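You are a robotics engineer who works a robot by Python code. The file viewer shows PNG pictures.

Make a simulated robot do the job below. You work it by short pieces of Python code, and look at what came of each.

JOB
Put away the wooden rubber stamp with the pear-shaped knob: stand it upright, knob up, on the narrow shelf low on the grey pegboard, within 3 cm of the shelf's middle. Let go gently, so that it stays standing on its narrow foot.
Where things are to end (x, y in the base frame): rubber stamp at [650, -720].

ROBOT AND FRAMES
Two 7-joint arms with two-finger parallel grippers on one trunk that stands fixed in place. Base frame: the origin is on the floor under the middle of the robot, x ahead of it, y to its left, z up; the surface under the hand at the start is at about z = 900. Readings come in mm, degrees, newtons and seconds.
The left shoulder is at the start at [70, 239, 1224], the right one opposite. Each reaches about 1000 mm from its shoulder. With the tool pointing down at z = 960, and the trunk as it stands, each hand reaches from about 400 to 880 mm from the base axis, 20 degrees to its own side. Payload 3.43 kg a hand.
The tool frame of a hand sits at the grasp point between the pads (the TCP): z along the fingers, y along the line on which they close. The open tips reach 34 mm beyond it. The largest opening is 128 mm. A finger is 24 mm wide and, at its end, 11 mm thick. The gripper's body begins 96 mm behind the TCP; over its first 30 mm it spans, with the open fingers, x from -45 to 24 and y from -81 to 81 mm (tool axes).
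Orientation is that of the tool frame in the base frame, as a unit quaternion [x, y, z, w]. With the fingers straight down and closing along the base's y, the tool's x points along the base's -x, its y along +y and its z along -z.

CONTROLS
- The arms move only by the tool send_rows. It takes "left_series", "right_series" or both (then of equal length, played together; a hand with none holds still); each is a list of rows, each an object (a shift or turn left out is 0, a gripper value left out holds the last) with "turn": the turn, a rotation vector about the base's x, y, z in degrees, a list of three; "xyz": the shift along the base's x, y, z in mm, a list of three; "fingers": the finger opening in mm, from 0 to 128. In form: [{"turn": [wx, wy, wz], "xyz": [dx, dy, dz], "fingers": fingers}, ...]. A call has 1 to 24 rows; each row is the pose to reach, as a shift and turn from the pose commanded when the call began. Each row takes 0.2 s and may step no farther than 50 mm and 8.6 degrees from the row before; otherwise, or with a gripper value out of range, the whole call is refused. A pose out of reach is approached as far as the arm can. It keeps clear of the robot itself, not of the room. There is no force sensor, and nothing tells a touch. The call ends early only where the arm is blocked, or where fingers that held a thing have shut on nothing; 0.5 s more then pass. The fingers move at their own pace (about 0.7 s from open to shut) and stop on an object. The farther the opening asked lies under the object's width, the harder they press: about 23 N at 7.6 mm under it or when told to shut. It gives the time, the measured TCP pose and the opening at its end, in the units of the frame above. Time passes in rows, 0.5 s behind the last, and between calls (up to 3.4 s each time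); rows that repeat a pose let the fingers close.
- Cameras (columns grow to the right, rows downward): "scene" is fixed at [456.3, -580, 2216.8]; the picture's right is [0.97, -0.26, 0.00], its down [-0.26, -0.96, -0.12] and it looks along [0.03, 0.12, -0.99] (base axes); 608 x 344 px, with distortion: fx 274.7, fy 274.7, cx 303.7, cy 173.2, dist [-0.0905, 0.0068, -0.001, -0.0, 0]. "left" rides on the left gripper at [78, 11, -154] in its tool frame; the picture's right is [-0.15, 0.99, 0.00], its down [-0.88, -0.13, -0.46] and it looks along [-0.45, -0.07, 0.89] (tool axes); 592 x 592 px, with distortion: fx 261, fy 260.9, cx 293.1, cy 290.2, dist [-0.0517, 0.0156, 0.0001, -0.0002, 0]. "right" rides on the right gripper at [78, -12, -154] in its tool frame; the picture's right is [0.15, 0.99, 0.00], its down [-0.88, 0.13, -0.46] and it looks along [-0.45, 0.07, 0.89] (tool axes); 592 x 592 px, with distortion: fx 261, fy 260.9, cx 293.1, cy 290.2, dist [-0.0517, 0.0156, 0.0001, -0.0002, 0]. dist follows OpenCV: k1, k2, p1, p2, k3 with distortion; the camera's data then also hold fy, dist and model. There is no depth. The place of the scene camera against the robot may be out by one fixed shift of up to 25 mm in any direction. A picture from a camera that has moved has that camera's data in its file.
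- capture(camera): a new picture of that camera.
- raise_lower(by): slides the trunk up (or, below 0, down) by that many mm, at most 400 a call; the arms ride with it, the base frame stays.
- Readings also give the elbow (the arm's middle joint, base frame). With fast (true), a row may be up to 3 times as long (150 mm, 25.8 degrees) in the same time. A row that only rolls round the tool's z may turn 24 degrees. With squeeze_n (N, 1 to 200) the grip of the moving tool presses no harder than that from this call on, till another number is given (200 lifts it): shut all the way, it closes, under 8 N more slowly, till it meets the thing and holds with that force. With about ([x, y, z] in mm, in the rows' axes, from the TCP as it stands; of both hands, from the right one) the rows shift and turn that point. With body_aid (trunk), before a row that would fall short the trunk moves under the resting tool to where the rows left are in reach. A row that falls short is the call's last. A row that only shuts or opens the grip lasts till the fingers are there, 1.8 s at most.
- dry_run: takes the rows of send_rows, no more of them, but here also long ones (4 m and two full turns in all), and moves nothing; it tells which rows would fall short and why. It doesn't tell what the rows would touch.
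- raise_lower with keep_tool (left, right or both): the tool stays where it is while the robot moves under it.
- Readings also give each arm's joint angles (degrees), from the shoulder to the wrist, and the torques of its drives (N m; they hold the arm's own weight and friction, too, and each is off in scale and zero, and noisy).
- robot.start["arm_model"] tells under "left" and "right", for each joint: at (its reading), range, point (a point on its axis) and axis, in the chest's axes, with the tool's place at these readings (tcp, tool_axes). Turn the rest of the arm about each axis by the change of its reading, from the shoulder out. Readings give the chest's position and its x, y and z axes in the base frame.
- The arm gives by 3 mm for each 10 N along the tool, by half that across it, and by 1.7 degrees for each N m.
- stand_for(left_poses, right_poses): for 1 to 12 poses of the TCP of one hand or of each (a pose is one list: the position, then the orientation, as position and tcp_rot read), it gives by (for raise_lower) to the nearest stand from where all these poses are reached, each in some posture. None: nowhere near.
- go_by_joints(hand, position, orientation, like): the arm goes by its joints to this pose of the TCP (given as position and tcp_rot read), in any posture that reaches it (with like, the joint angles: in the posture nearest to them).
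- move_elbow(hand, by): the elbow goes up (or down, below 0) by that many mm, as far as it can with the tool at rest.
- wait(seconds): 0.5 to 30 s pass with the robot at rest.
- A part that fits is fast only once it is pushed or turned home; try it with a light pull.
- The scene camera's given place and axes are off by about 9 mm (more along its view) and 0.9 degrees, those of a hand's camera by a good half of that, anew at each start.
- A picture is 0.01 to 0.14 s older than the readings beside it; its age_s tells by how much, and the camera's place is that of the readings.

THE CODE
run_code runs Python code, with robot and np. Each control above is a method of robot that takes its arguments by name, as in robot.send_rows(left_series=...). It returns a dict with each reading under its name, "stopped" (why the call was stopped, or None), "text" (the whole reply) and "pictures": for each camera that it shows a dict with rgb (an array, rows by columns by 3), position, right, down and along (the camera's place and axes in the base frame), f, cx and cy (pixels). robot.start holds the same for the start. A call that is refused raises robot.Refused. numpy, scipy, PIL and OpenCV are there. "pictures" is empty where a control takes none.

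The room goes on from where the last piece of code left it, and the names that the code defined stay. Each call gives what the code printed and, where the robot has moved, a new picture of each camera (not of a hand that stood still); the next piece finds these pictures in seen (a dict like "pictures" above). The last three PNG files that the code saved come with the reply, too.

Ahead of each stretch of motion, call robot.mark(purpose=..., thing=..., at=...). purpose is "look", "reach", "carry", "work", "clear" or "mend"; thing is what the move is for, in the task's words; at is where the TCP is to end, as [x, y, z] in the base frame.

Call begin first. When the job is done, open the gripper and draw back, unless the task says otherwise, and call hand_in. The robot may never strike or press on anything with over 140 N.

Request:
begin()

```text
The code runs in /workdir/runs/start0.
time_s: 0.0
left_position: [565.5, -48.3, 1465.2]
left_tcp_rot: [0.0, 1.0, 0.0, 0.0]
left_grip_width: 128.1
left_joint angles: [139.1, -5.8, -104.9, 39.7, -42.7, 115.0, -130.2]
left_joint torques: [20.28, 6.83, 3.05, -4.51, -0.08, -0.08, -0.03]
left_elbow: [354.9, 165.6, 1538.0]
right_position: [243.0, -269.7, 1490.8]
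right_tcp_rot: [0.001, 1.0, 0.001, 0.0]
right_grip_width: 128.1
right_joint angles: [1.2, 136.8, 60.9, 103.1, -20.5, 115.2, -120.9]
right_joint torques: [5.02, 10.32, 3.34, -5.19, -0.05, 0.05, 0.01]
right_elbow: [77.9, -513.3, 1556.2]
trunk travel left (down, up): [-704.0, 236.0]
chest position: [3.4, -2.2, 1224.7]
chest axes: [[1.0, -0.0002, -0.0026], [0.0002, 1.0, 0.0016], [0.0026, -0.0016, 1.0]]
at 0 s; pictures: scene, right, left
```

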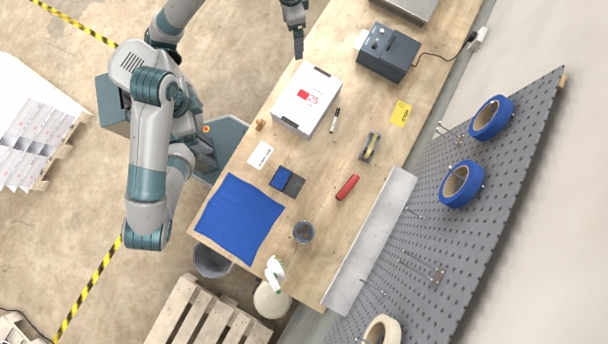

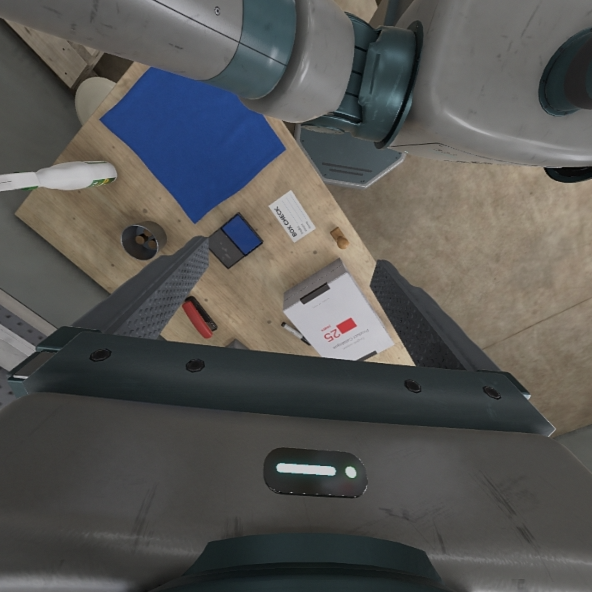

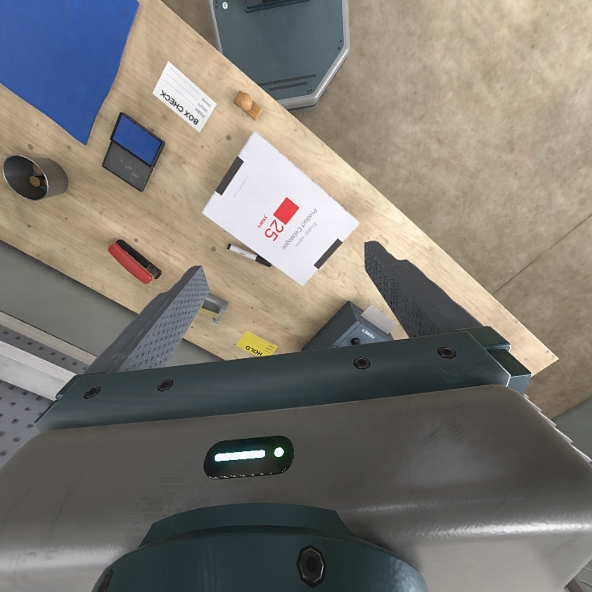

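```python
from PIL import Image
import cv2, os
print(os.getcwd())
s=robot.start
print(s.keys())
for k,p in s['pictures'].items():
    print(k,{a:b for a,b in p.items() if a!='rgb'})
    Image.fromarray(p['rgb']).save(f'start_{k}.png')
print(s['arm_model'])
def zoom(p,x0,y0,x1,y1,k,name):
    im=Image.fromarray(p['rgb'][y0:y1,x0:x1]).resize(((x1-x0)*k,(y1-y0)*k),Image.BICUBIC); im.save(name)
P=s['pictures']
zoom(P['scene'],160,0,608,344,3,'a.png')
zoom(P['left'],215,70,285,140,12,'b.png')
zoom(P['right'],310,210,370,270,14,'c.png')
```

```text
/workdir/runs/start0
dict_keys(['stopped', 'text', 'time_s', 'left_position', 'left_tcp_rot', 'left_grip_width', 'left_joint angles', 'left_joint torques', 'left_elbow', 'right_position', 'right_tcp_rot', 'right_grip_width', 'right_joint angles', 'right_joint torques', 'right_elbow', 'trunk travel left (down, up)', 'chest position', 'chest axes', 'pictures', 'arm_model'])
scene {'position': array([ 456.3, -580. , 2216.8]), 'right': array([ 0.9651, -0.2619,  0.    ]), 'down': array([-0.26  , -0.9581, -0.12  ]), 'along': array([ 0.0314,  0.1158, -0.9928]), 'f': 274.7, 'cx': 303.7, 'cy': 173.2, 'fy': 274.7, 'dist': array([-0.0905,  0.0068, -0.001 , -0.    ,  0.    ]), 'model': 'radial', 'age_s': 0.099}
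right {'position': array([ 165.9, -280.4, 1643.1]), 'right': array([-0.1442,  0.9895,  0.0017]), 'down': array([0.8805, 0.1275, 0.4567]), 'along': array([ 0.4518,  0.0674, -0.8896]), 'f': 261.0, 'cx': 293.1, 'cy': 290.2, 'fy': 260.9, 'dist': array([-0.0517,  0.0156,  0.0001, -0.0002,  0.    ]), 'model': 'radial', 'age_s': 0.081}
left {'position': array([ 486.3,  -36.8, 1619.3]), 'right': array([0.1458, 0.9893, 0.0022]), 'down': array([ 0.8807, -0.1308,  0.4554]), 'along': array([ 0.4508, -0.0645, -0.8903]), 'f': 261.0, 'cx': 293.1, 'cy': 290.2, 'fy': 260.9, 'dist': array([-0.0517,  0.0156,  0.0001, -0.0002,  0.    ]), 'model': 'radial', 'age_s': 0.102}
{'left': {'at': [139.09, -5.81, -104.91, 39.66, -42.67, 114.97, -130.2], 'range': [[-66.0, 170.0], [-23.0, 147.0], [-147.0, 147.0], [2.0, 144.0], [-164.0, 164.0], [-115.0, 115.0], [-172.0, 172.0]], 'point': [[66.8, 165.2, 0.3], [66.8, 241.3, 0.2], [150.2, 228.5, 97.0], [349.3, 167.1, 315.2], [422.4, 114.7, 382.9], [556.0, -43.4, 480.6], [556.3, -43.5, 425.6]], 'axis': [[0.0, -1.0, 0.0016], [-0.7575, 0.001, 0.6529], [-0.6495, 0.1001, -0.7537], [0.749, 0.2551, -0.6115], [-0.5837, 0.6909, -0.4267], [0.7633, 0.6461, 0.002], [-0.0048, 0.0025, 1.0]], 'slides': [False, False, False, False, False, False, False], 'tcp': [557.1, -44.0, 244.6], 'tool_axes': [[-1.0, -0.0009, -0.0048], [-0.0009, 1.0, -0.0025], [0.0048, -0.0025, -1.0]]}, 'right': {'at': [1.21, 136.83, 60.89, 103.07, -20.47, 115.18, -120.88], 'range': [[-66.0, 170.0], [-23.0, 147.0], [-147.0, 147.0], [2.0, 144.0], [-164.0, 164.0], [-115.0, 115.0], [-172.0, 172.0]], 'point': [[66.8, -161.4, 0.8], [66.8, -237.5, 0.9], [64.5, -325.3, 94.7], [74.7, -509.3, 333.5], [127.6, -442.8, 407.3], [233.8, -265.1, 505.1], [234.1, -265.2, 450.1]], 'axis': [[0.0, -1.0, 0.0016], [-0.9997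, 0.0, -0.0238], [-0.0174, -0.6831, 0.7301], [-0.8814, 0.3552, 0.3114], [0.4638, 0.7761, 0.4273], [-0.8572, 0.515, -0.005], [0.0054, -0.0007, -1.0]], 'slides': [False, False, False, False, False, False, False], 'tcp': [235.1, -265.3, 269.1], 'tool_axes': [[-1.0, 0.002, -0.0054], [0.002, 1.0, -0.0007], [0.0054, -0.0007, -1.0]]}}
at 0 s; pictures: a.png, b.png, c.png
```

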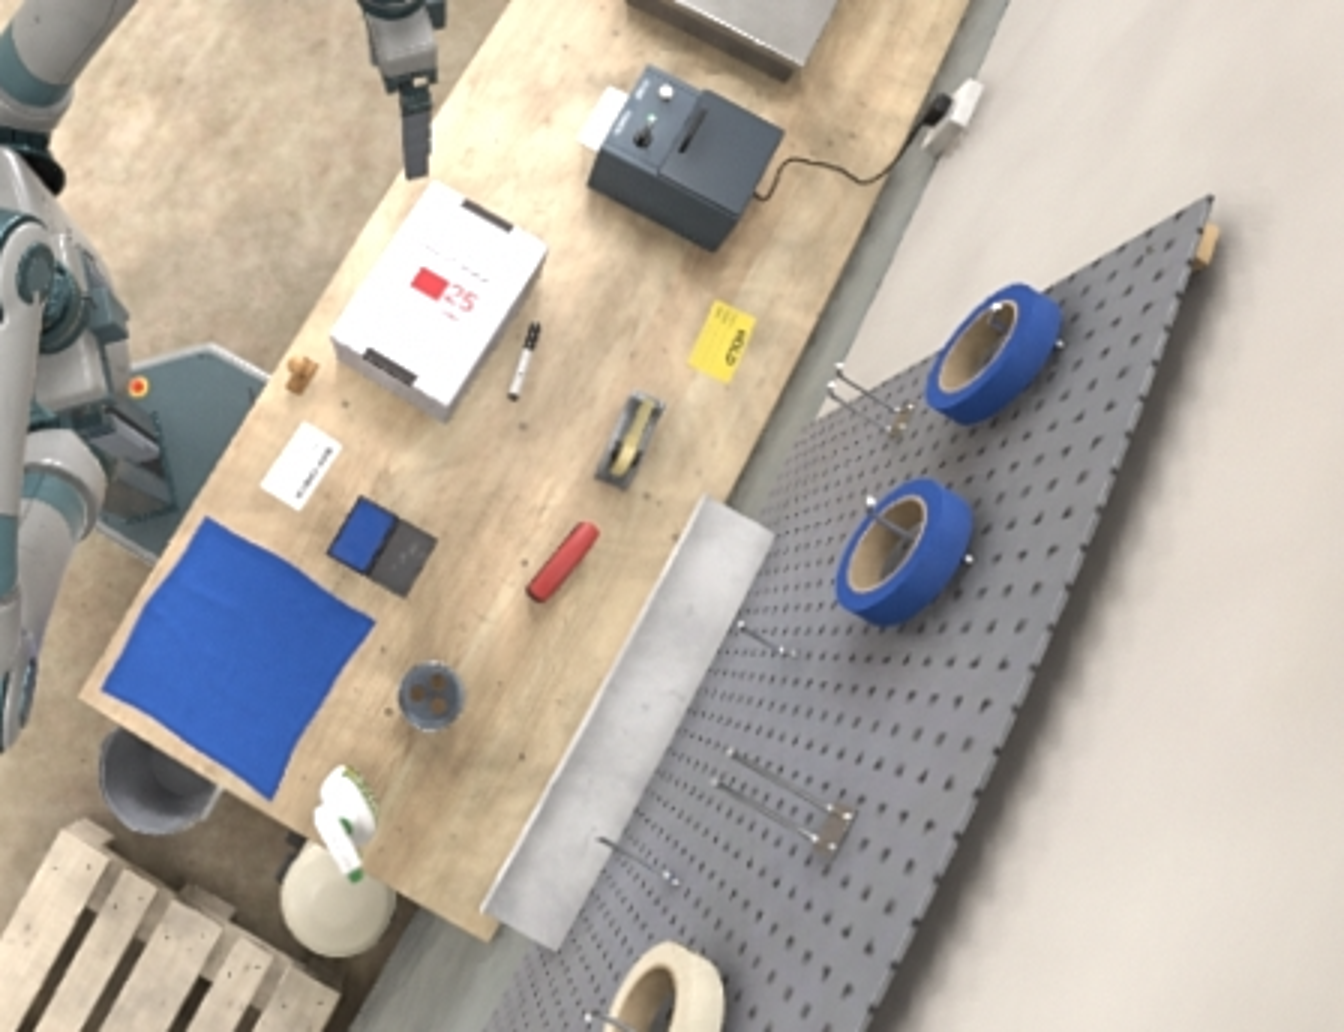

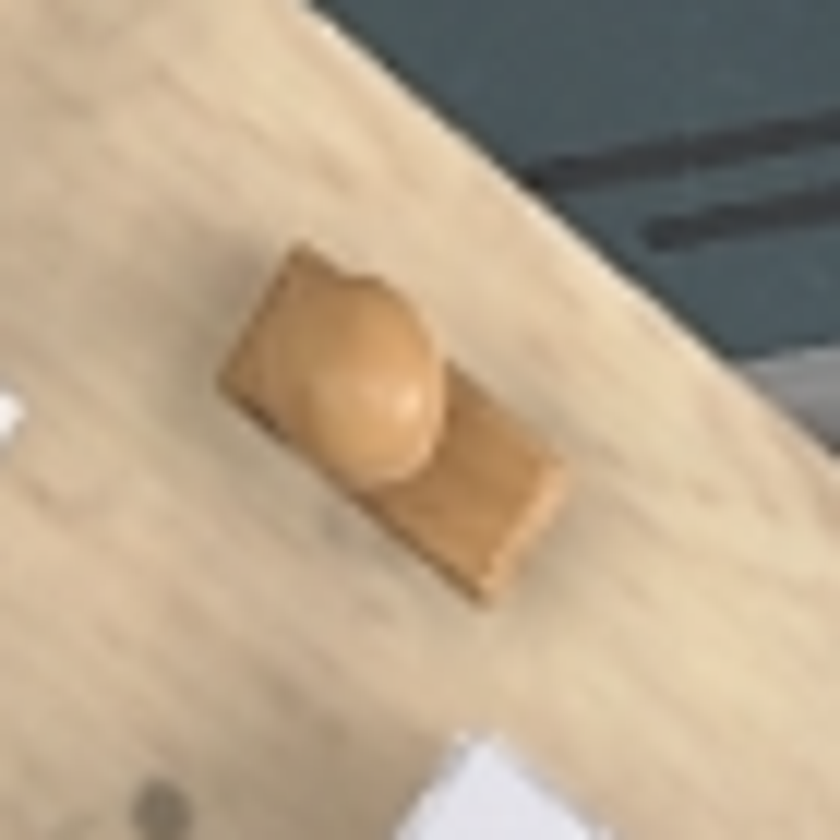

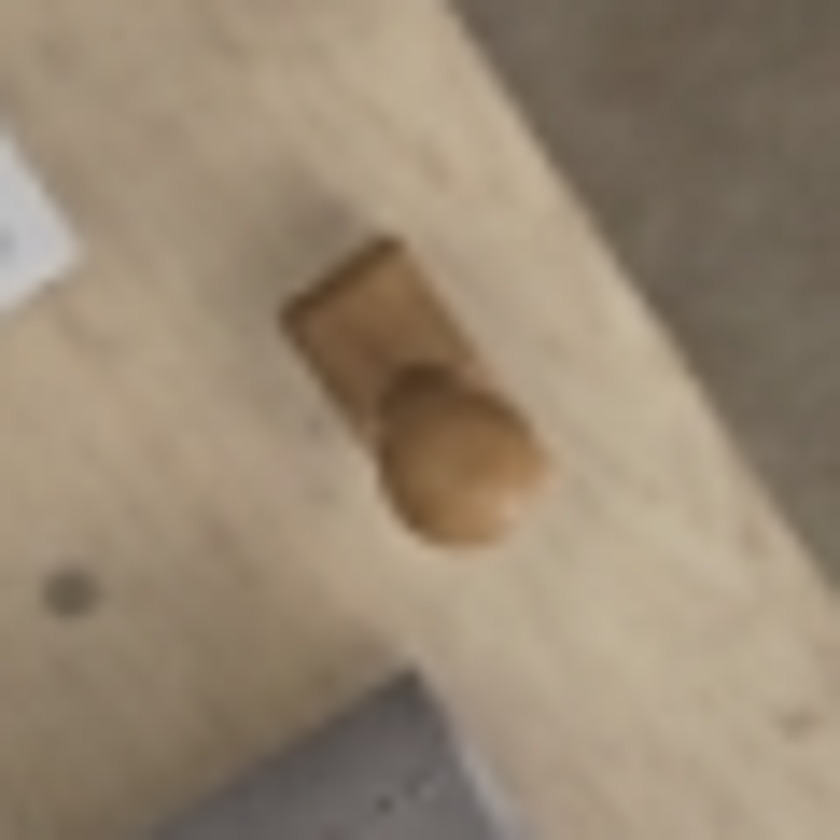

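```python
from scipy.spatial.transform import Rotation as Rot
from scipy.optimize import least_squares
np.set_printoptions(precision=1,suppress=True,linewidth=150)
def Kof(p): return np.array([[p['f'],0,p['cx']],[0,p.get('fy',p['f']),p['cy']],[0,0,1.]])
def Rof(p): return np.array([p['right'],p['down'],p['along']]).T
def ray(p,uv):
    n=cv2.undistortPointsIter(np.array([[uv]],float),Kof(p),np.array(p['dist'],float),None,None,(3,100,1e-9))[0,0]
    d=Rof(p)@np.array([n[0],n[1],1.]); return np.array(p['position'],float),d/np.linalg.norm(d)
def onz(p,uv,z):
    o,d=ray(p,uv); return o+d*(z-o[2])/d[2]
def proj(p,X):
    X=np.atleast_2d(np.array(X,float)); c=(X-p['position'])@Rof(p)
    return cv2.projectPoints(c,np.zeros(3),np.zeros(3),Kof(p),np.array(p['dist'],float))[0].reshape(-1,2)
def tri(obs):
    A=np.zeros((3,3));b=np.zeros(3);rs=[ray(p,uv) for p,uv in obs]
    for o,d in rs:
        M=np.eye(3)-np.outer(d,d);A+=M;b+=M@o
    X=np.linalg.solve(A,b)
    return X,np.array([np.linalg.norm(np.cross(X-o,d)) for o,d in rs])
S,L,R=P['scene'],P['left'],P['right']
def z2(x0,y0,k,u,v): return (x0+(u+.5)/k-.5,y0+(v+.5)/k-.5)
print('knob',tri([(L,z2(215,70,12,355,375)),(R,z2(310,210,14,462,465)),(S,z2(160,0,3,296,366))]))
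print('knob LR',tri([(L,z2(215,70,12,355,375)),(R,z2(310,210,14,462,465))]))
for z in (900,1000,1100,1200,1250):
    print(z,[onz(S,z2(160,0,3,*uv),z) for uv in [(706,496),(775,537),(557,950),(482,908)]])
zoom(S,235,95,315,205,9,'a.png')
zoom(L,90,40,300,220,5,'b.png')
zoom(R,190,170,370,290,6,'c.png')
```

```text
knob (array([ 354.7, -122.5,  937.5]), array([ 2.7, 10.4,  9.6]))
knob LR (array([ 356.5, -118.7,  950.5]), array([4.7, 4.7]))
900 [array([ 939.9, -504.6,  900. ]), array([1030.8, -599.2,  900. ]), array([  509.1, -1127.2,   900. ]), array([  413.8, -1032.6,   900. ])]
1000 [array([ 903.1, -510.3, 1000. ]), array([ 987.2, -597.7, 1000. ]), array([  505.1, -1085.7,  1000. ]), array([ 417.1, -998.3, 1000. ])]
1100 [array([ 866.4, -516. , 1100. ]), array([ 943.5, -596.3, 1100. ]), array([  501.1, -1044.1,  1100. ]), array([ 420.3, -963.9, 1100. ])]
1200 [array([ 829.7, -521.8, 1200. ]), array([ 899.9, -594.8, 1200. ]), array([  497.1, -1002.5,  1200. ]), array([ 423.5, -929.5, 1200. ])]
1250 [array([ 811.3, -524.6, 1250. ]), array([ 878.1, -594.1, 1250. ]), array([ 495.1, -981.8, 1250. ]), array([ 425.1, -912.3, 1250. ])]
at 0 s; pictures: a.png, b.png, c.png
```

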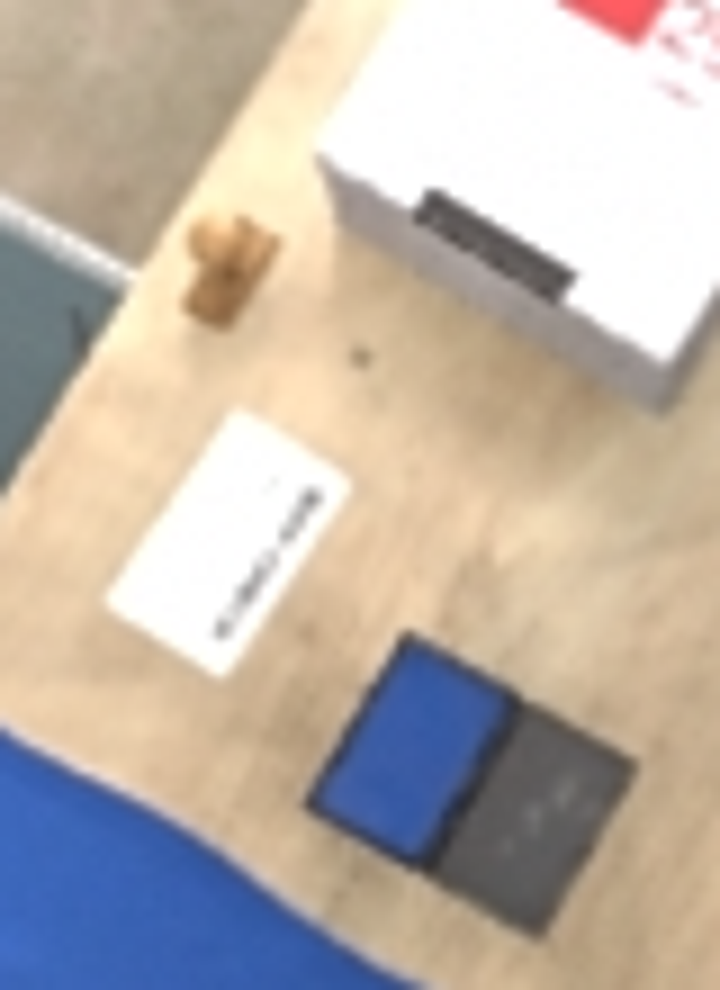

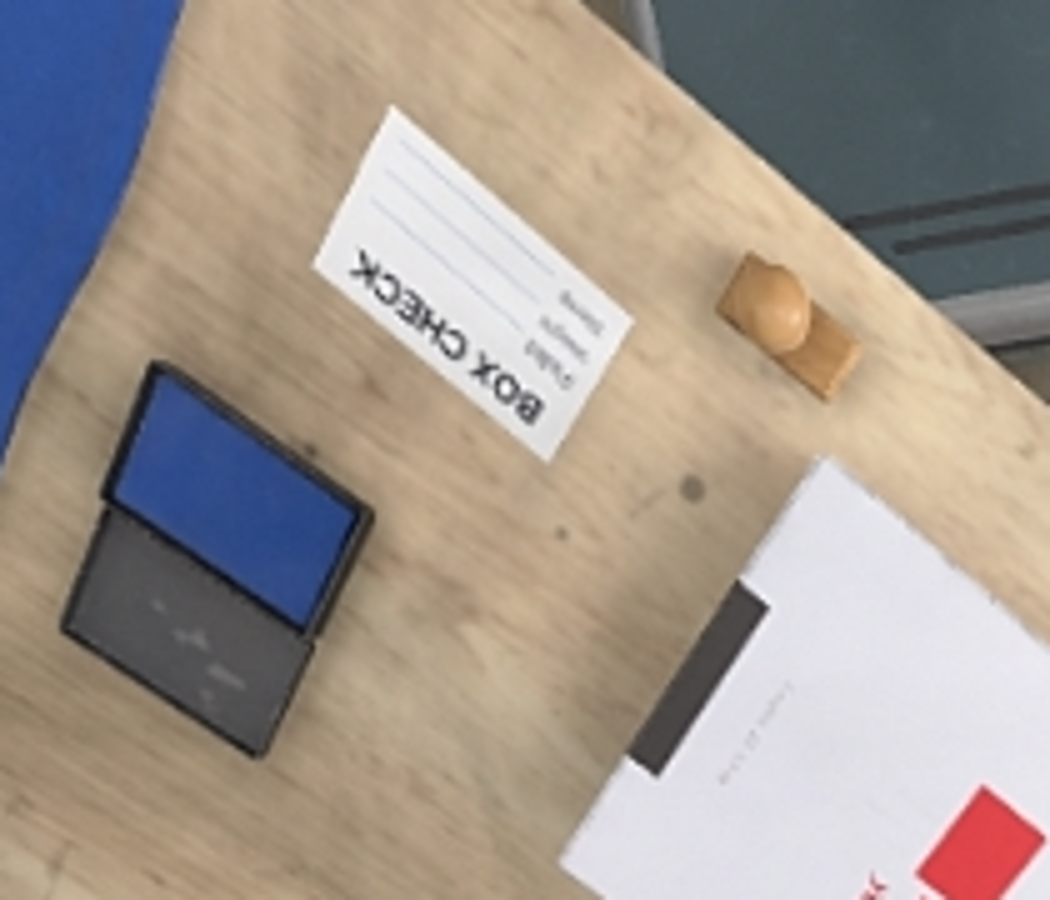

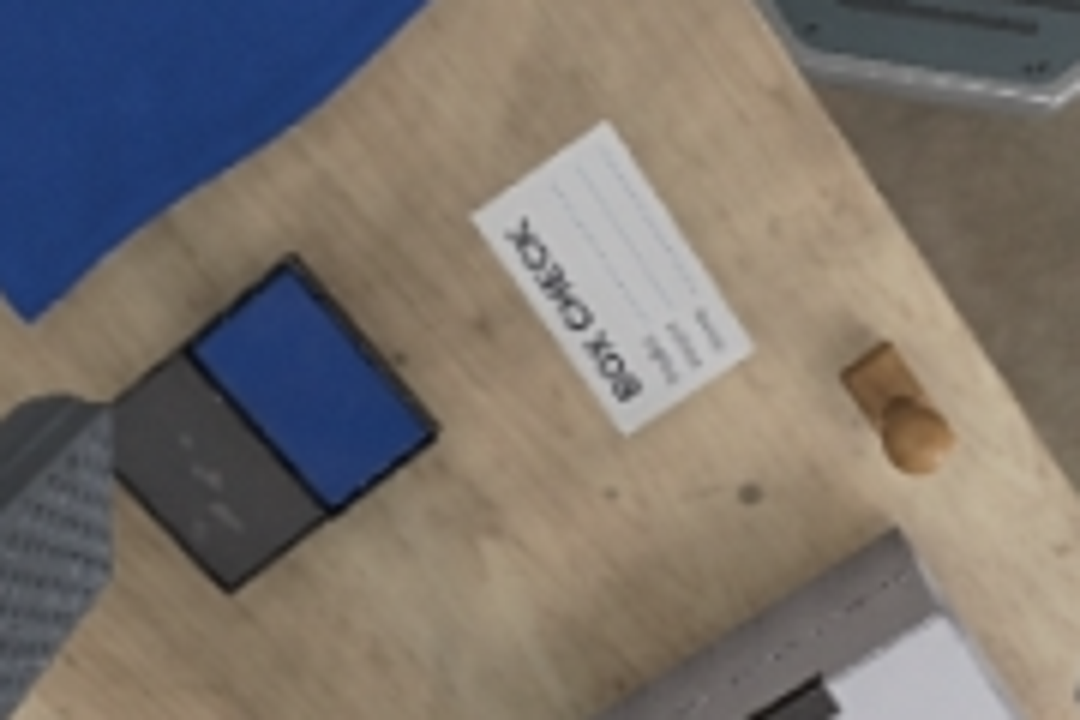

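```python
zoom(S,310,150,460,344,6,'a.png')
zoom(L,0,130,260,480,4,'b.png')
zoom(R,0,50,260,420,4,'c.png')
```

```text
at 0 s; pictures: a.png, b.png, c.png
```

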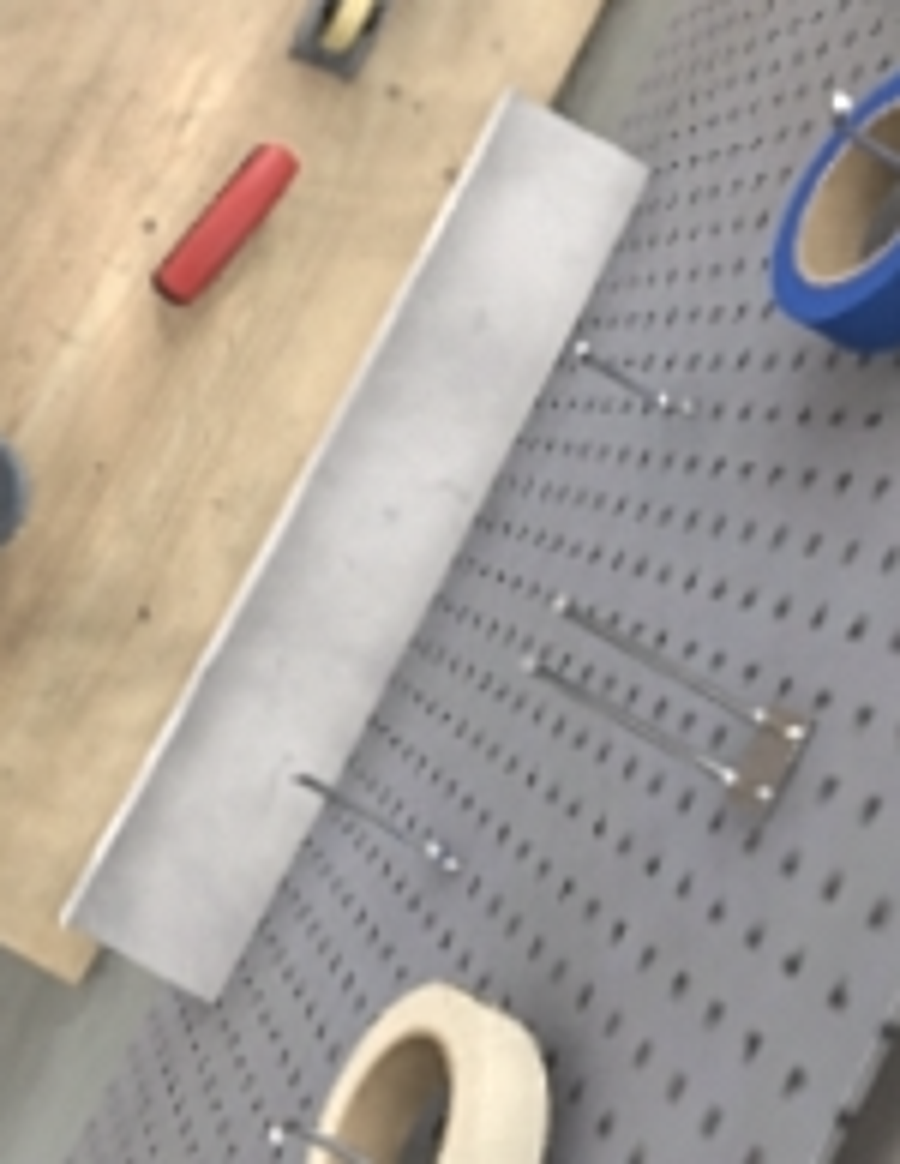

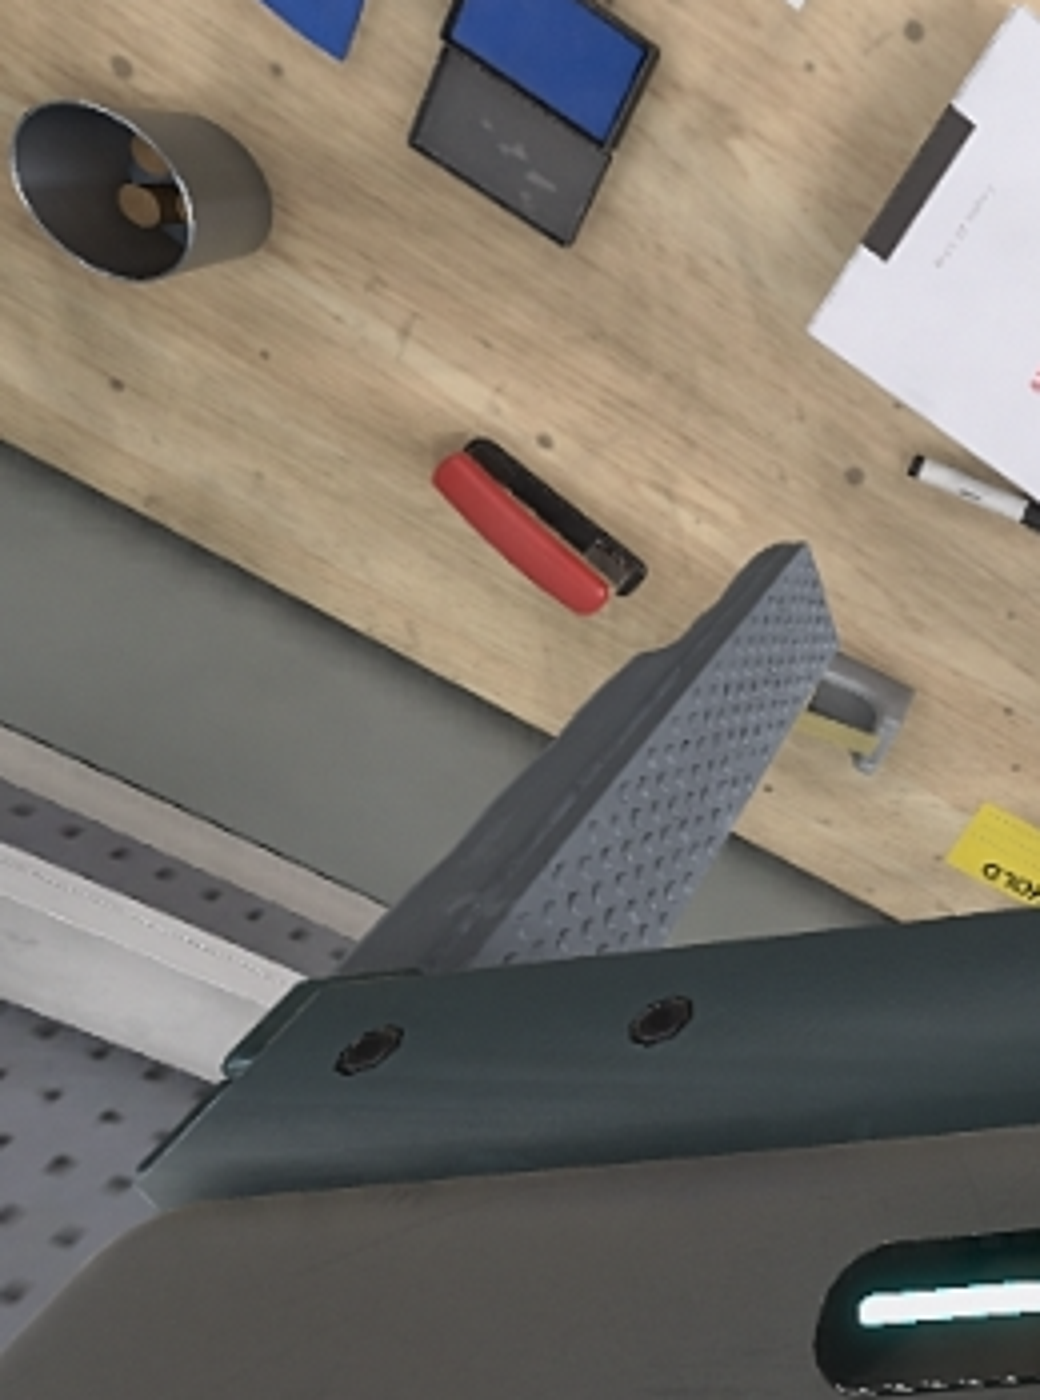

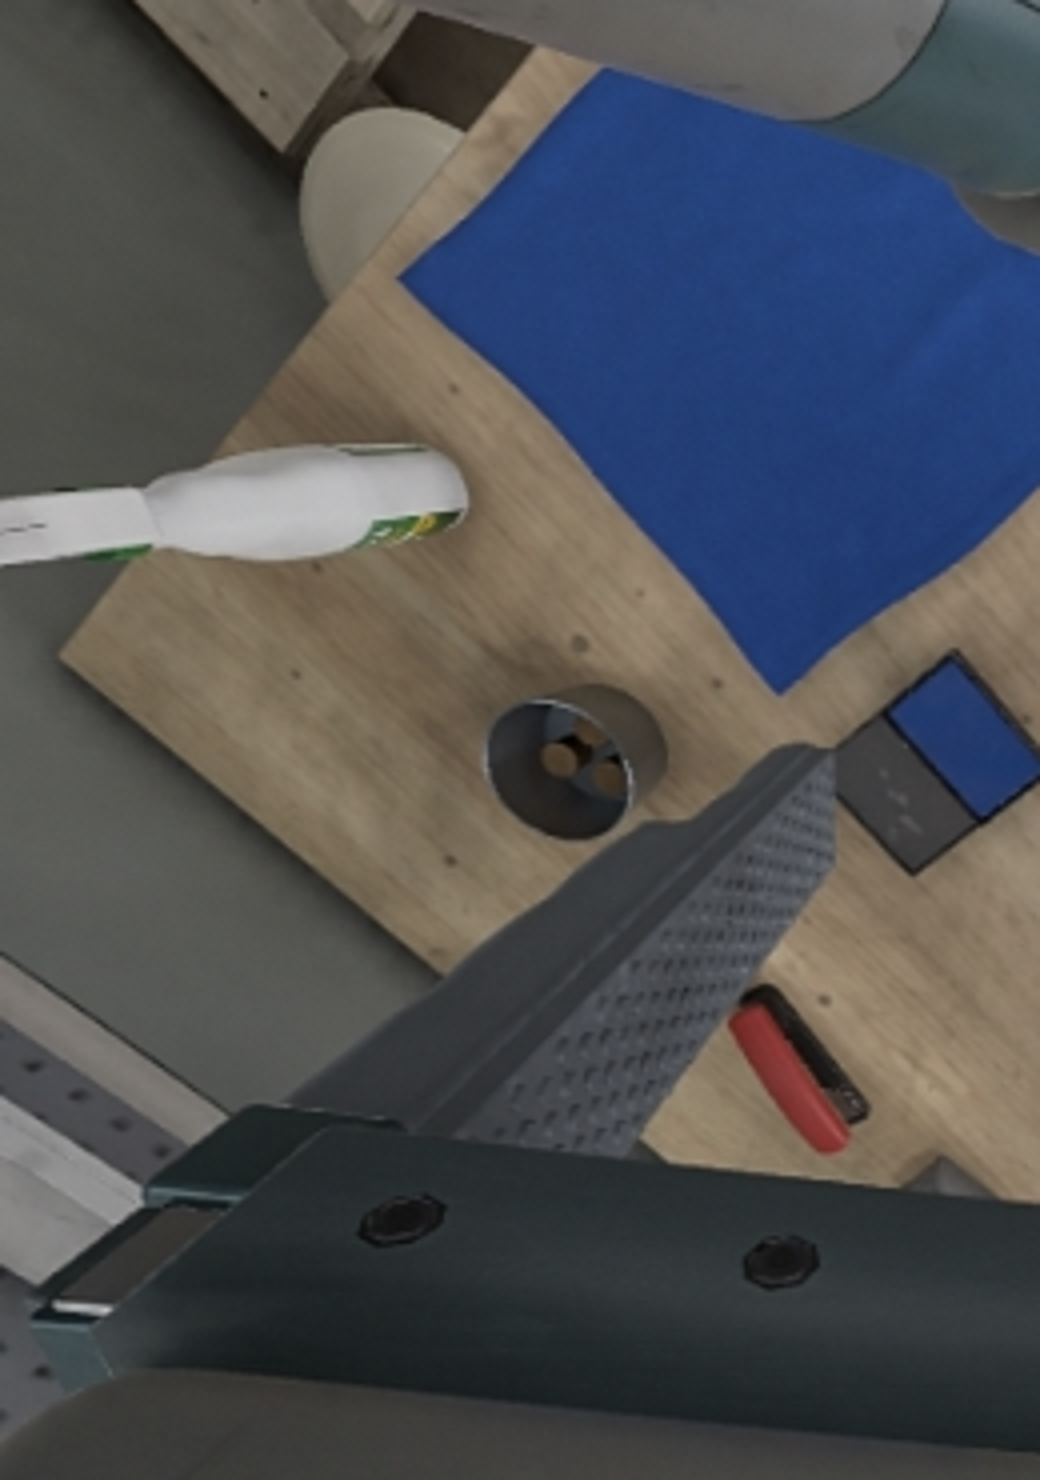

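```python
l5=lambda u,v:z2(90,40,5,u,v); r6=lambda u,v:z2(190,170,6,u,v); s9=lambda u,v:z2(235,95,9,u,v)
l4=lambda u,v:z2(0,130,4,u,v); r4=lambda u,v:z2(0,50,4,u,v); s6=lambda u,v:z2(310,150,6,u,v); s3=lambda u,v:z2(160,0,3,u,v)
views={'S':('scene',S),'L':('left',L),'R':('right',R)}
F={ # name:(on table?, obs)
'cA':(1,{'L':l5(392,104),'R':r6(606,120),'S':s9(103,601)}),
'cB':(1,{'L':l5(635,321),'R':r6(755,351),'S':s9(241,406)}),
'cC':(1,{'L':l5(549,464),'R':r6(626,437),'S':s9(355,484)}),
'cD':(1,{'L':l5(313,266),'R':r6(470,216),'S':s9(222,681)}),
'k1':(1,{'L':l5(692,488),'R':r6(749,494),'S':s9(360,356)}),
'k2':(1,{'L':l5(561,533),'R':r6(611,494)}),
'k3':(1,{'L':l4(121,67),'R':r4(579,644),'S':s3(389,712)}),
'k4':(1,{'L':l4(276,69),'R':r4(716,683),'S':s3(383,650)}),
'k5':(1,{'L':l4(117,384),'R':r4(450,860),'S':s6(143,612)}),
'k6':(1,{'L':l4(544,441),'R':r4(824,1000),'S':s6(149,225)}),
'k7':(1,{'L':l4(853,476),'S':s3(522,427)}),
'k8':(1,{'L':l4(264,354),'S':s6(99,466)}),
'tc':(1,{'R':r4(58,656),'S':s6(80,984)}),
'cl1':(0,{'L':l4(345,62),'R':r4(781,697),'S':s3(376,623)}),
'cl2':(0,{'R':r4(397,277),'S':s3(271,800)}),
'b1':(0,{'L':l5(822,456),'R':r6(945,612),'S':s9(315,152)}),
'b2':(0,{'L':l5(559,863),'S':s9(668,362)}),
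'knob':(0,{'L':z2(215,70,12,355,375),'R':z2(310,210,14,462,465),'S':s9(213,238)}),
}
def adj(p,c):
    q=dict(p); M=Rof(p); u,_,vt=np.linalg.svd(M); M=u@vt
    q['position']=np.array(p['position'])+M@c[:3]
    M2=M@Rot.from_rotvec(np.radians(c[3:6])).as_matrix()
    q['right'],q['down'],q['along']=M2.T; return q
def bundle(F,views,extra=None):
    names=list(F); cams=['scene','left','right']
    X0=np.array([tri([(views[v][1],uv) for v,uv in F[n][1].items()])[0] for n in names])
    x0=np.r_[np.zeros(18),900,X0.ravel()]
    sig=np.r_[[12,12,15],[.55]*3,[3,3,3.5],[.3]*3,[3,3,3.5],[.3]*3]
    def res(x):
        A={v:adj(p,x[6*cams.index(c):][:6]) for v,(c,p) in views.items()}
        r=[x[:18]/sig,[(x[18]-900)/8]]
        for n,X in zip(names,x[19:].reshape(-1,3)):
            if F[n][0]: r.append([(X[2]-x[18])/.3])
            for v,uv in F[n][1].items(): r.append((proj(A[v],X)[0]-uv)/.4)
        return np.concatenate(r)
    o=least_squares(res,x0,loss='soft_l1',f_scale=2)
    x=o.x; C={c:x[6*i:6*i+6] for i,c in enumerate(cams)}
    cov=np.linalg.inv(o.jac.T@o.jac); sd=np.sqrt(np.diag(cov))
    A={v:adj(p,C[c]) for v,(c,p) in views.items()}
    for c in C: print(c,np.round(C[c],2).tolist())
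    print('table',x[18],sd[18],'cost',o.cost)
    pts=dict(zip(names,x[19:].reshape(-1,3)))
    for i,n in enumerate(names): print(n,pts[n],sd[19+3*i:22+3*i],{v:np.round(proj(A[v],pts[n])[0]-uv,1).tolist() for v,uv in F[n][1].items()})
    return C,A,pts,x[18]
C,A,pts,zt=bundle(F,views)
def plane(p,a,b):
    o,d1=ray(p,a);_,d2=ray(p,b);n=np.cross(d1,d2);return o,n/np.linalg.norm(n)
def hit(p,uv,pl):
    o,d=ray(p,uv);return o+d*((pl[0]-o)@pl[1])/(d@pl[1])
back=plane(A['S'],s6(649,168),s6(214,1002)); front=plane(A['S'],s6(508,90),s6(62,920))
print('back',[hit(A['L'],l4(*uv),back) for uv in [(0,998),(215,1078)]],[hit(A['R'],r4(*uv),back) for uv in [(0,1264),(38,1287)]])
print('front low',[hit(A['L'],l4(*uv),front) for uv in [(0,840),(300,978)]],[hit(A['R'],r4(*uv),front) for uv in [(0,1095),(140,1188)]])
print('front hi',[hit(A['L'],l4(*uv),front) for uv in [(0,890),(268,1010)]],[hit(A['R'],r4(*uv),front) for uv in [(0,1148),(112,1222)]])
for z in (1150,1200,1250,1300):
    c=np.array([onz(A['S'],s6(*uv),z) for uv in [(510,88),(649,168),(214,1002),(62,920)]]);print(z,c.ravel(),c.mean(0))
zoom(L,0,290,110,440,8,'a.png');zoom(R,0,280,80,410,9,'b.png')
```

```text
scene [-6.57, -12.78, 9.54, 0.26, 0.16, 0.15]
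left [1.34, -1.17, -2.2, 0.15, 0.24, -0.2]
right [-2.87, 1.3, 0.63, -0.11, -0.2, 0.45]
table 894.3974788101926 6.752104965348212 cost 13.24297182415126
cA [ 246.5 -277.2  894.4] [3.5 3.5 6.8] {'L': [0.1, 0.0], 'R': [0.1, -0.2], 'S': [0.4, 0.1]}
cB [ 341.9 -192.1  894.4] [3.4 3.3 6.8] {'L': [-0.0, 0.1], 'R': [0.1, 0.1], 'S': [-0.3, 0.2]}
cC [ 392.4 -248.6  894.4] [3.4 3.4 6.8] {'L': [-0.0, 0.0], 'R': [-0.2, 0.0], 'S': [-0.1, -0.3]}
cD [ 297.5 -334.2  894.4] [3.5 3.7 6.8] {'L': [-0.2, -0.1], 'R': [-0.0, 0.1], 'S': [0.1, -0.4]}
k1 [ 413.2 -182.4  894.4] [3.4 3.3 6.8] {'L': [-0.1, 0.0], 'R': [0.2, 0.0], 'S': [0.0, 0.1]}
k2 [ 422.4 -251.3  894.4] [3.5 3.4 6.8] {'L': [-0.0, 0.0], 'R': [0.1, -0.0]}
k3 [ 354.8 -680.9  894.4] [3.9 6.1 6.8] {'L': [0.1, 0.1], 'R': [-0.1, -0.2], 'S': [0.0, -0.0]}
k4 [ 370.8 -584.4  894.4] [3.8 5.3 6.8] {'L': [-0.1, 0.1], 'R': [0.0, -0.1], 'S': [-0.0, -0.1]}
k5 [ 537.  -802.4  894.4] [4.7 7.2 6.8] {'L': [-0.0, -0.1], 'R': [0.2, 0.0], 'S': [0.1, 0.2]}
k6 [ 624.1 -510.6  894.4] [4.6 4.9 6.8] {'L': [0.0, -0.0], 'R': [0.0, 0.1], 'S': [-0.1, 0.1]}
k7 [ 683.1 -295.7  894.4] [4.8 3.8 6.8] {'L': [-0.1, 0.0], 'S': [-0.0, -0.2]}
k8 [ 533.9 -684.   894.4] [4.4 6.2 6.8] {'L': [0.1, -0.0], 'S': [0.0, 0.2]}
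tc [  411.5 -1064.3   894.4] [5.  9.9 6.8] {'R': [-0.0, 0.1], 'S': [-0.2, 0.0]}
cl1 [ 374.1 -538.2  895.4] [3.7 5.1 7.2] {'L': [-0.0, 0.0], 'R': [-0.2, -0.3], 'S': [0.4, -0.7]}
cl2 [ 142.1 -763.6  904.5] [4.4 7.3 7.9] {'R': [0.0, 0.1], 'S': [-0.2, 0.1]}
b1 [ 420.2 -103.6 1004.3] [3.2 3.1 6.1] {'L': [0.3, -0.2], 'R': [-0.7, 0.2], 'S': [-0.2, -0.1]}
b2 [ 563.8 -258.  1005.5] [3.7 3.5 6.6] {'L': [0.0, 0.1], 'S': [-0.2, 0.1]}
knob [ 357.1 -119.2  955.6] [3.2 3.2 6.5] {'L': [0.0, -0.1], 'R': [0.2, 0.1], 'S': [0.3, 0.4]}
back [array([ 782. , -665.9, 1254.6]), array([ 853.1, -595.4, 1251.2])] [array([ 620. , -829.6, 1255.4]), array([ 633.7, -815.5, 1255.8])]
front low [array([ 698.3, -616.9, 1244. ]), array([ 796.6, -517.4, 1246.2])] [array([ 516.1, -799.4, 1246.5]), array([ 565.5, -749.6, 1247. ])]
front hi [array([ 710. , -597.6, 1268.6]), array([ 793.6, -512.9, 1270.5])] [array([ 527.3, -781.1, 1269.7]), array([ 565.4, -742.3, 1270.9])]
1150 [  846.2  -498.   1150.    920.3  -573.3  1150.    497.9 -1001.2  1150.    420.1  -925.9  1150. ] [ 671.1 -749.6 1150. ]
1200 [ 827.7 -501.1 1200.   898.2 -572.9 1200.   495.8 -980.6 1200.   421.6 -908.9 1200. ] [ 660.8 -740.9 1200. ]
1250 [ 809.1 -504.3 1250.   876.2 -572.5 1250.   493.7 -960.  1250.   423.2 -891.8 1250. ] [ 650.6 -732.2 1250. ]
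1300 [ 790.6 -507.5 1300.   854.2 -572.1 1300.   491.6 -939.4 1300.   424.8 -874.8 1300. ] [ 640.3 -723.4 1300. ]
at 0 s; pictures: a.png, b.png
```

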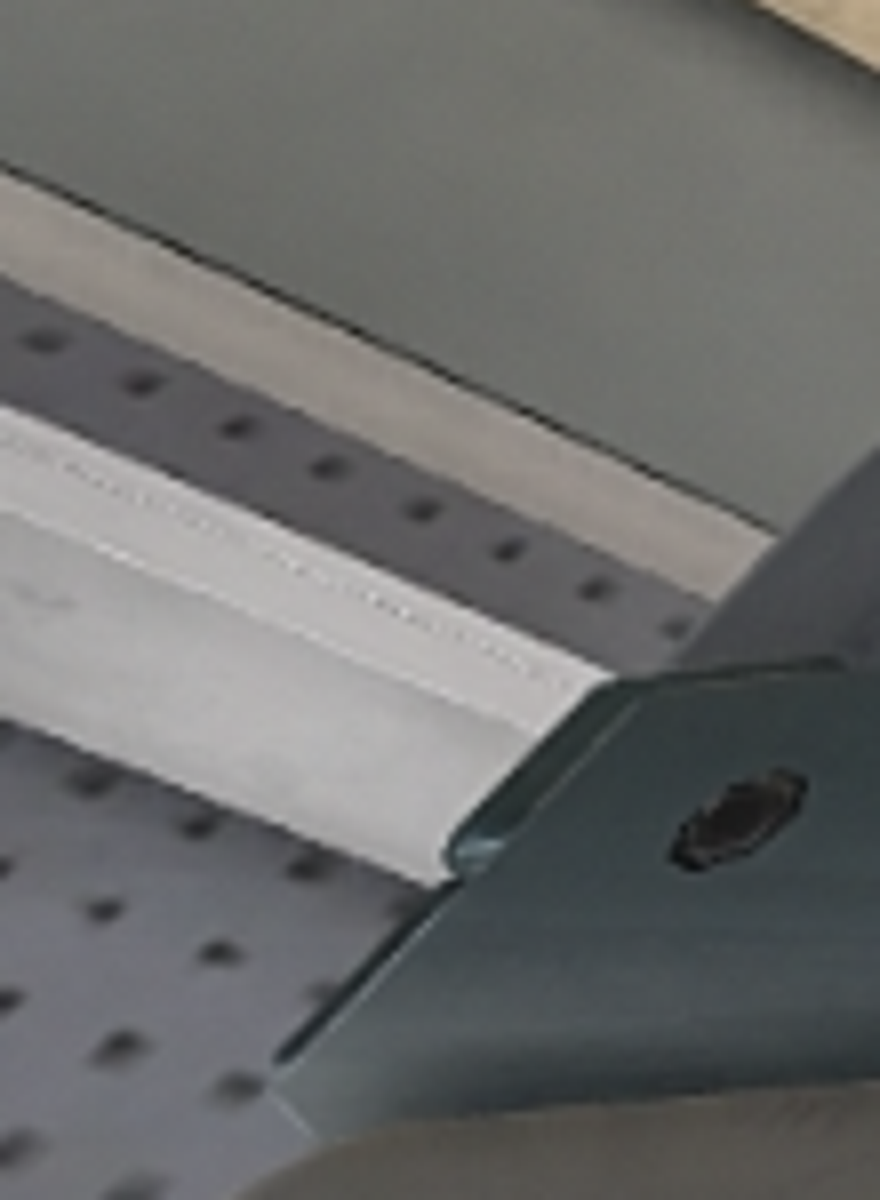

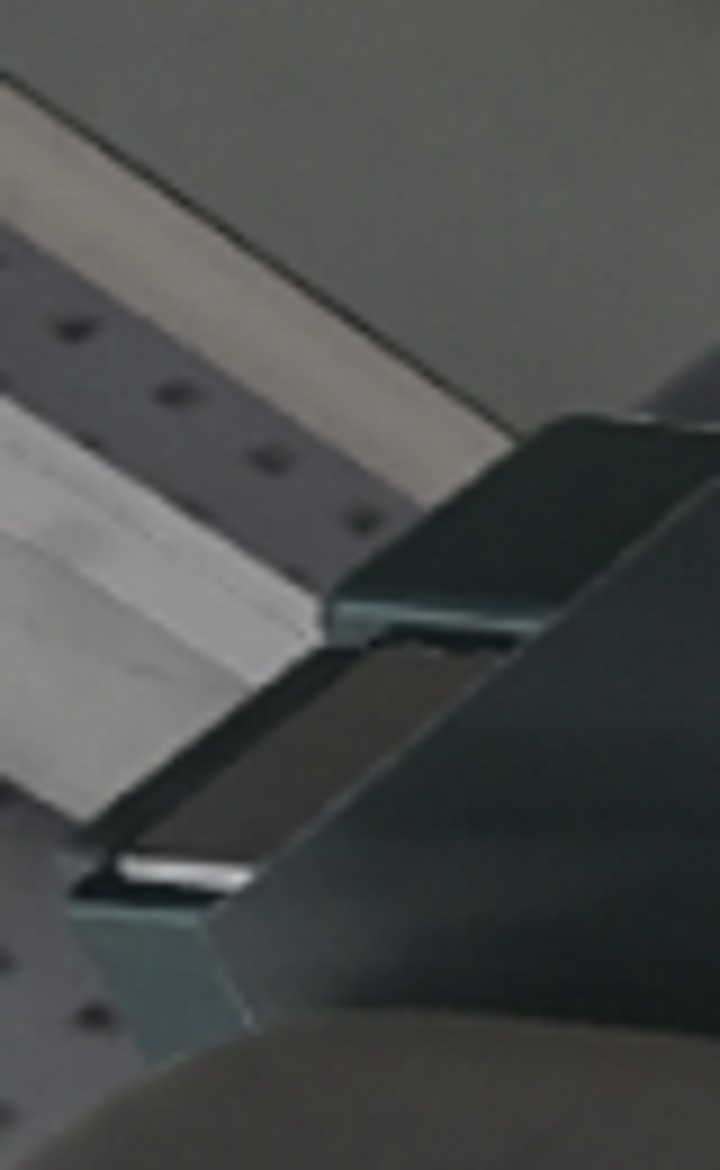

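```python
U=np.array([1,1,0])/2**.5; W=np.array([1,-1,0])/2**.5; Z=np.array([0,0,1.])
uwz=lambda X:np.array([X@U,X@W,X[2]])
board=(W*1024,W)
for nm,b,t in [('h1',(688,407),(581,347)),('d1',(795,732),(560,603)),('d2',(764,793),(527,663)),('h2',(452,864),(295,775))]:
    B=hit(A['S'],s6(*b),board); T=onz(A['S'],s6(*t),B[2]-15); print(nm,uwz(B),uwz(T))
for nm,uv in [('tape1',(968,560)),('tape2',(1060,344))]:
    print(nm,uwz(hit(A['S'],s3(*uv),board)))
l12=lambda u,v:z2(215,70,12,u,v); r14=lambda u,v:z2(310,210,14,u,v)
print('foot top corners',[onz(A['L'],l12(*uv),zt+20) for uv in [(298,240),(555,455),(475,585),(216,380)]])
print(tri([(A['L'],l12(298,240)),(A['R'],r14(402,250))]),tri([(A['L'],l12(216,380)),(A['R'],r14(292,330))]))
def Rtool(head,pitch):
    return Rot.from_euler('z',head,degrees=True)*Rot.from_euler('y',-pitch,degrees=True)*Rot.from_quat([0,1,0,0])
cmd={'p':np.array(s['right_position'],float),'R':Rot.from_quat(s['right_tcp_rot'])}
def row(p,Rr,f=None):
    d={'xyz':(np.array(p)-cmd['p']).tolist(),'turn':(Rr*cmd['R'].inv()).as_rotvec(degrees=True).tolist()}
    if f is not None: d['fingers']=float(f)
    return d
for pitch in (20,30,40):
    Rg=Rtool(-45,pitch); zt_=Rg.apply([0,0,1])
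    g=np.array([357,-119,968.]); e=np.array([650,-720,1325.])
    rows=[row(g-zt_*110,Rg),row(g,Rg),row(g+[0,0,120],Rg),row(e-W*150+[0,0,50],Rg),row(e+[0,0,40],Rg),row(e,Rg)]
    r=robot.dry_run(right_series=rows); print(pitch,zt_,r['text'])
    print(robot.stand_for(right_poses=[list(g)+list(Rg.as_quat()),list(e)+list(Rg.as_quat())])['text'])
```

```text
h1 [  61.2 1024.  1460.4] [  63.8  972.1 1445.4]
d1 [ -53.9 1024.  1663.4] [ -54.   939.  1648.4]
d2 [ -76.5 1024.  1663.3] [ -77.   938.6 1648.3]
h2 [-170.7 1024.  1461.4] [-171.9  947.4 1446.4]
tape1 [ 141.3 1024.  1662.3]
tape2 [ 323.6 1024.  1661. ]
foot top corners [array([ 327. , -130.4,  914.4]), array([367.5, -89.7, 914.4]), array([ 386.3, -109. ,  914.4]), array([ 346.2, -150.6,  914.4])]
(array([ 326.6, -131. ,  911.8]), array([0.2, 0.2])) (array([ 345.8, -150.5,  913.3]), array([0.4, 0.4]))
20 [ 0.2 -0.2 -0.9] right hand would fall short: row 1, 2, 3, 4 (row 1: joint 2, 4 at its end (1 is at the shoulder); short by 162.0 mm and 17.0 degrees; another posture of the arm reaches the last pose; with body_aid the robot looks for a place from which the rows are in reach)
by: 200.0
30 [ 0.4 -0.4 -0.9] right hand would fall short: row 1, 2, 3, 4 (row 1: joint 2, 4 at its end (1 is at the shoulder); short by 200.0 mm and 22.0 degrees; another posture of the arm reaches the last pose; with body_aid the robot looks for a place from which the rows are in reach)
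by: 200.0
40 [ 0.5 -0.5 -0.8] right hand would fall short: row 1, 2, 3, 4 (row 1: joint 2, 4 at its end (1 is at the shoulder); short by 234.0 mm and 29.0 degrees; another posture of the arm reaches the last pose; with body_aid the robot looks for a place from which the rows are in reach)
by: None
at 0 s; pictures: scene
```

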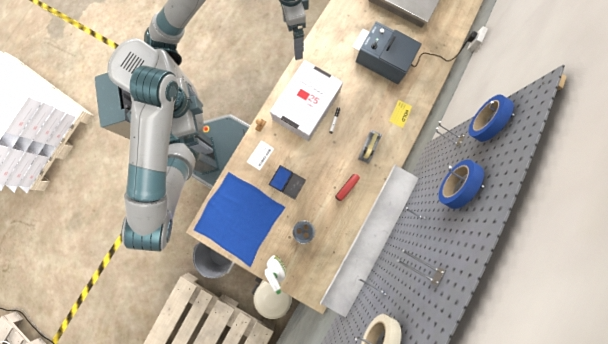

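```python
M=s['arm_model']['right']; at=np.array(M['at']); rng=np.array(M['range']); Pj=np.array(M['point']); Aj=np.array(M['axis']); Aj/=np.linalg.norm(Aj,axis=1)[:,None]
Rc=np.array(s['chest axes']).T; pc=np.array(s['chest position'])
T0=Rot.from_matrix(np.array(M['tool_axes']).T).as_matrix()
def fk(q,dz=0):
    Rr=np.eye(3);t=np.zeros(3);J=[]
    for i in range(7):
        J.append(Rr@Pj[i]+t)
        Ri=Rot.from_rotvec(Aj[i]*np.radians(q[i]-at[i])).as_matrix()
        t=t+Rr@(Pj[i]-Ri@Pj[i]);Rr=Rr@Ri
    w=lambda x:Rc@x+pc+[0,0,dz]
    return w(Rr@M['tcp']+t),Rot.from_matrix(Rc@Rr@T0),np.array([w(j) for j in J])
print(fk(at))
def ik(p,Rr,q0,dz=0,wq=.01,qref=None):
    qref=q0 if qref is None else qref
    def res(q):
        a,b,_=fk(q,dz);return np.r_[a-p,(b*Rr.inv()).as_rotvec(degrees=True)*5,(q-qref)*wq]
    o=least_squares(res,np.clip(q0,rng[:,0]+2.1,rng[:,1]-2.1),bounds=(rng[:,0]+2,rng[:,1]-2))
    return o.x,np.linalg.norm(o.fun[:6])
for dz in (0,100,200):
  for head,pitch in [(-45,20),(-45,30),(0,25),(45,25)]:
    Rg=Rtool(head,pitch)
    q,er=ik(g,Rg,at,dz); q2,er2=ik(e,Rtool(-45,pitch),q,dz)
    print(dz,head,pitch,q,round(er,1),fk(q,dz)[2][3],'|',q2,round(er2,1),fk(q2,dz)[2][3])
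```

```text
(array([ 239.1, -268. , 1492.8]), Rotation.from_matrix(array([[-1.,  0.,  0.],
                            [ 0.,  1.,  0.],
                            [-0.,  0., -1.]])), array([[  70.2, -163.6, 1225.1],
       [  70.2, -239.7, 1225. ],
       [  68.1, -327.7, 1318.7],
       [  78.9, -512. , 1557.2],
       [ 132. , -445.7, 1631. ],
       [ 238.5, -268.2, 1728.8],
       [ 238.6, -268.2, 1673.8]]))
0 -45 20 [-64.  145.   60.9 142.  -91.9  71.2 -32.4] 101.5 [ 407.1 -462.2 1371.9] | [ -49.   130.4   61.9   37.8  -87.5   95.1 -153.3] 0.0 [ 305.9 -547.6 1409.9]
0 -45 30 [-64.  145.   61.9 142.  -94.3  76.8 -31.6] 132.8 [ 407.  -462.  1372.4] | [ -43.8  122.9   60.2   57.1  -95.    88.1 -142.2] 0.0 [ 259.  -584.3 1398.8]
0 0 25 [ -64.   145.    57.4  142.  -104.    62.   -73.5] 106.6 [ 407.3 -463.  1370.1] | [ -45.9  126.2   60.6   48.6  -90.7   91.2 -147.1] 0.0 [ 279.3 -568.6 1405.7]
0 45 25 [ -64.   145.    49.3  142.  -111.9   43.9 -115.3] 77.5 [ 407.5 -465.3 1366.1] | [ -43.9  127.    55.4   48.6  -87.3   89.5 -147.2] 0.0 [ 276.7 -566.  1413.3]
100 -45 20 [ -64.   145.    42.5  142.  -108.2   55.9  -30.2] 136.9 [ 407.3 -467.5 1462.9] | [ -48.9  122.1   52.7   55.7  -84.5   84.7 -143.1] 0.0 [ 270.9 -588.9 1474.4]
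100 -45 30 [ -64.   145.    43.7  142.  -110.1   61.7  -29.3] 166.5 [ 407.4 -467.1 1463.4] | [ -42.8  117.4   48.    69.6  -93.5   77.2 -133.5] 0.0 [ 234.6 -608.9 1470.7]
100 0 25 [ -64.   145.    35.5  142.  -128.1   45.1  -65.3] 129.3 [ 406.8 -470.  1459.8] | [ -44.9  119.9   48.8   63.1  -87.9   80.2 -138.3] 0.0 [ 251.  -598.9 1476.1]
100 45 25 [ -64.   145.    26.6  142.  -148.4   28.9  -95.6] 82.7 [ 405.7 -473.6 1456.4] | [ -43.8  120.4   46.3   63.1  -86.5   79.2 -138.3] 0.0 [ 250.4 -597.2 1480.7]
200 -45 20 [ -64.   145.    28.   142.  -125.2   44.5  -23.8] 186.7 [ 405.9 -473.  1556.9] | [ -51.6  118.3   44.7   64.5  -83.5   73.3 -137.3] 0.0 [ 259.5 -606.  1545.5]
200 -45 30 [ -64.   145.    29.   142.  -126.6   49.9  -23.5] 212.3 [ 406.1 -472.6 1557.3] | [ -43.9  115.7   35.9   76.4  -93.5   64.6 -126.4] 0.0 [ 229.7 -617.6 1552.8]
200 0 25 [ -64.   145.    21.1  142.  -150.4   36.7  -53.1] 173.3 [ 404.8 -475.9 1554.5] | [ -47.8  116.7   40.7   70.8  -88.4   68.9 -132. ] 0.0 [ 243.4 -612.9 1548.8]
200 45 25 [ -64.   145.    18.1  142.  -162.    26.8  -87.2] 136.8 [ 404.2 -477.3 1553.6] | [ -47.4  116.9   39.8   70.8  -87.9   68.6 -132. ] 0.0 [ 243.5 -612.2 1550.5]
at 0 s; pictures: none, as the robot has not moved
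```

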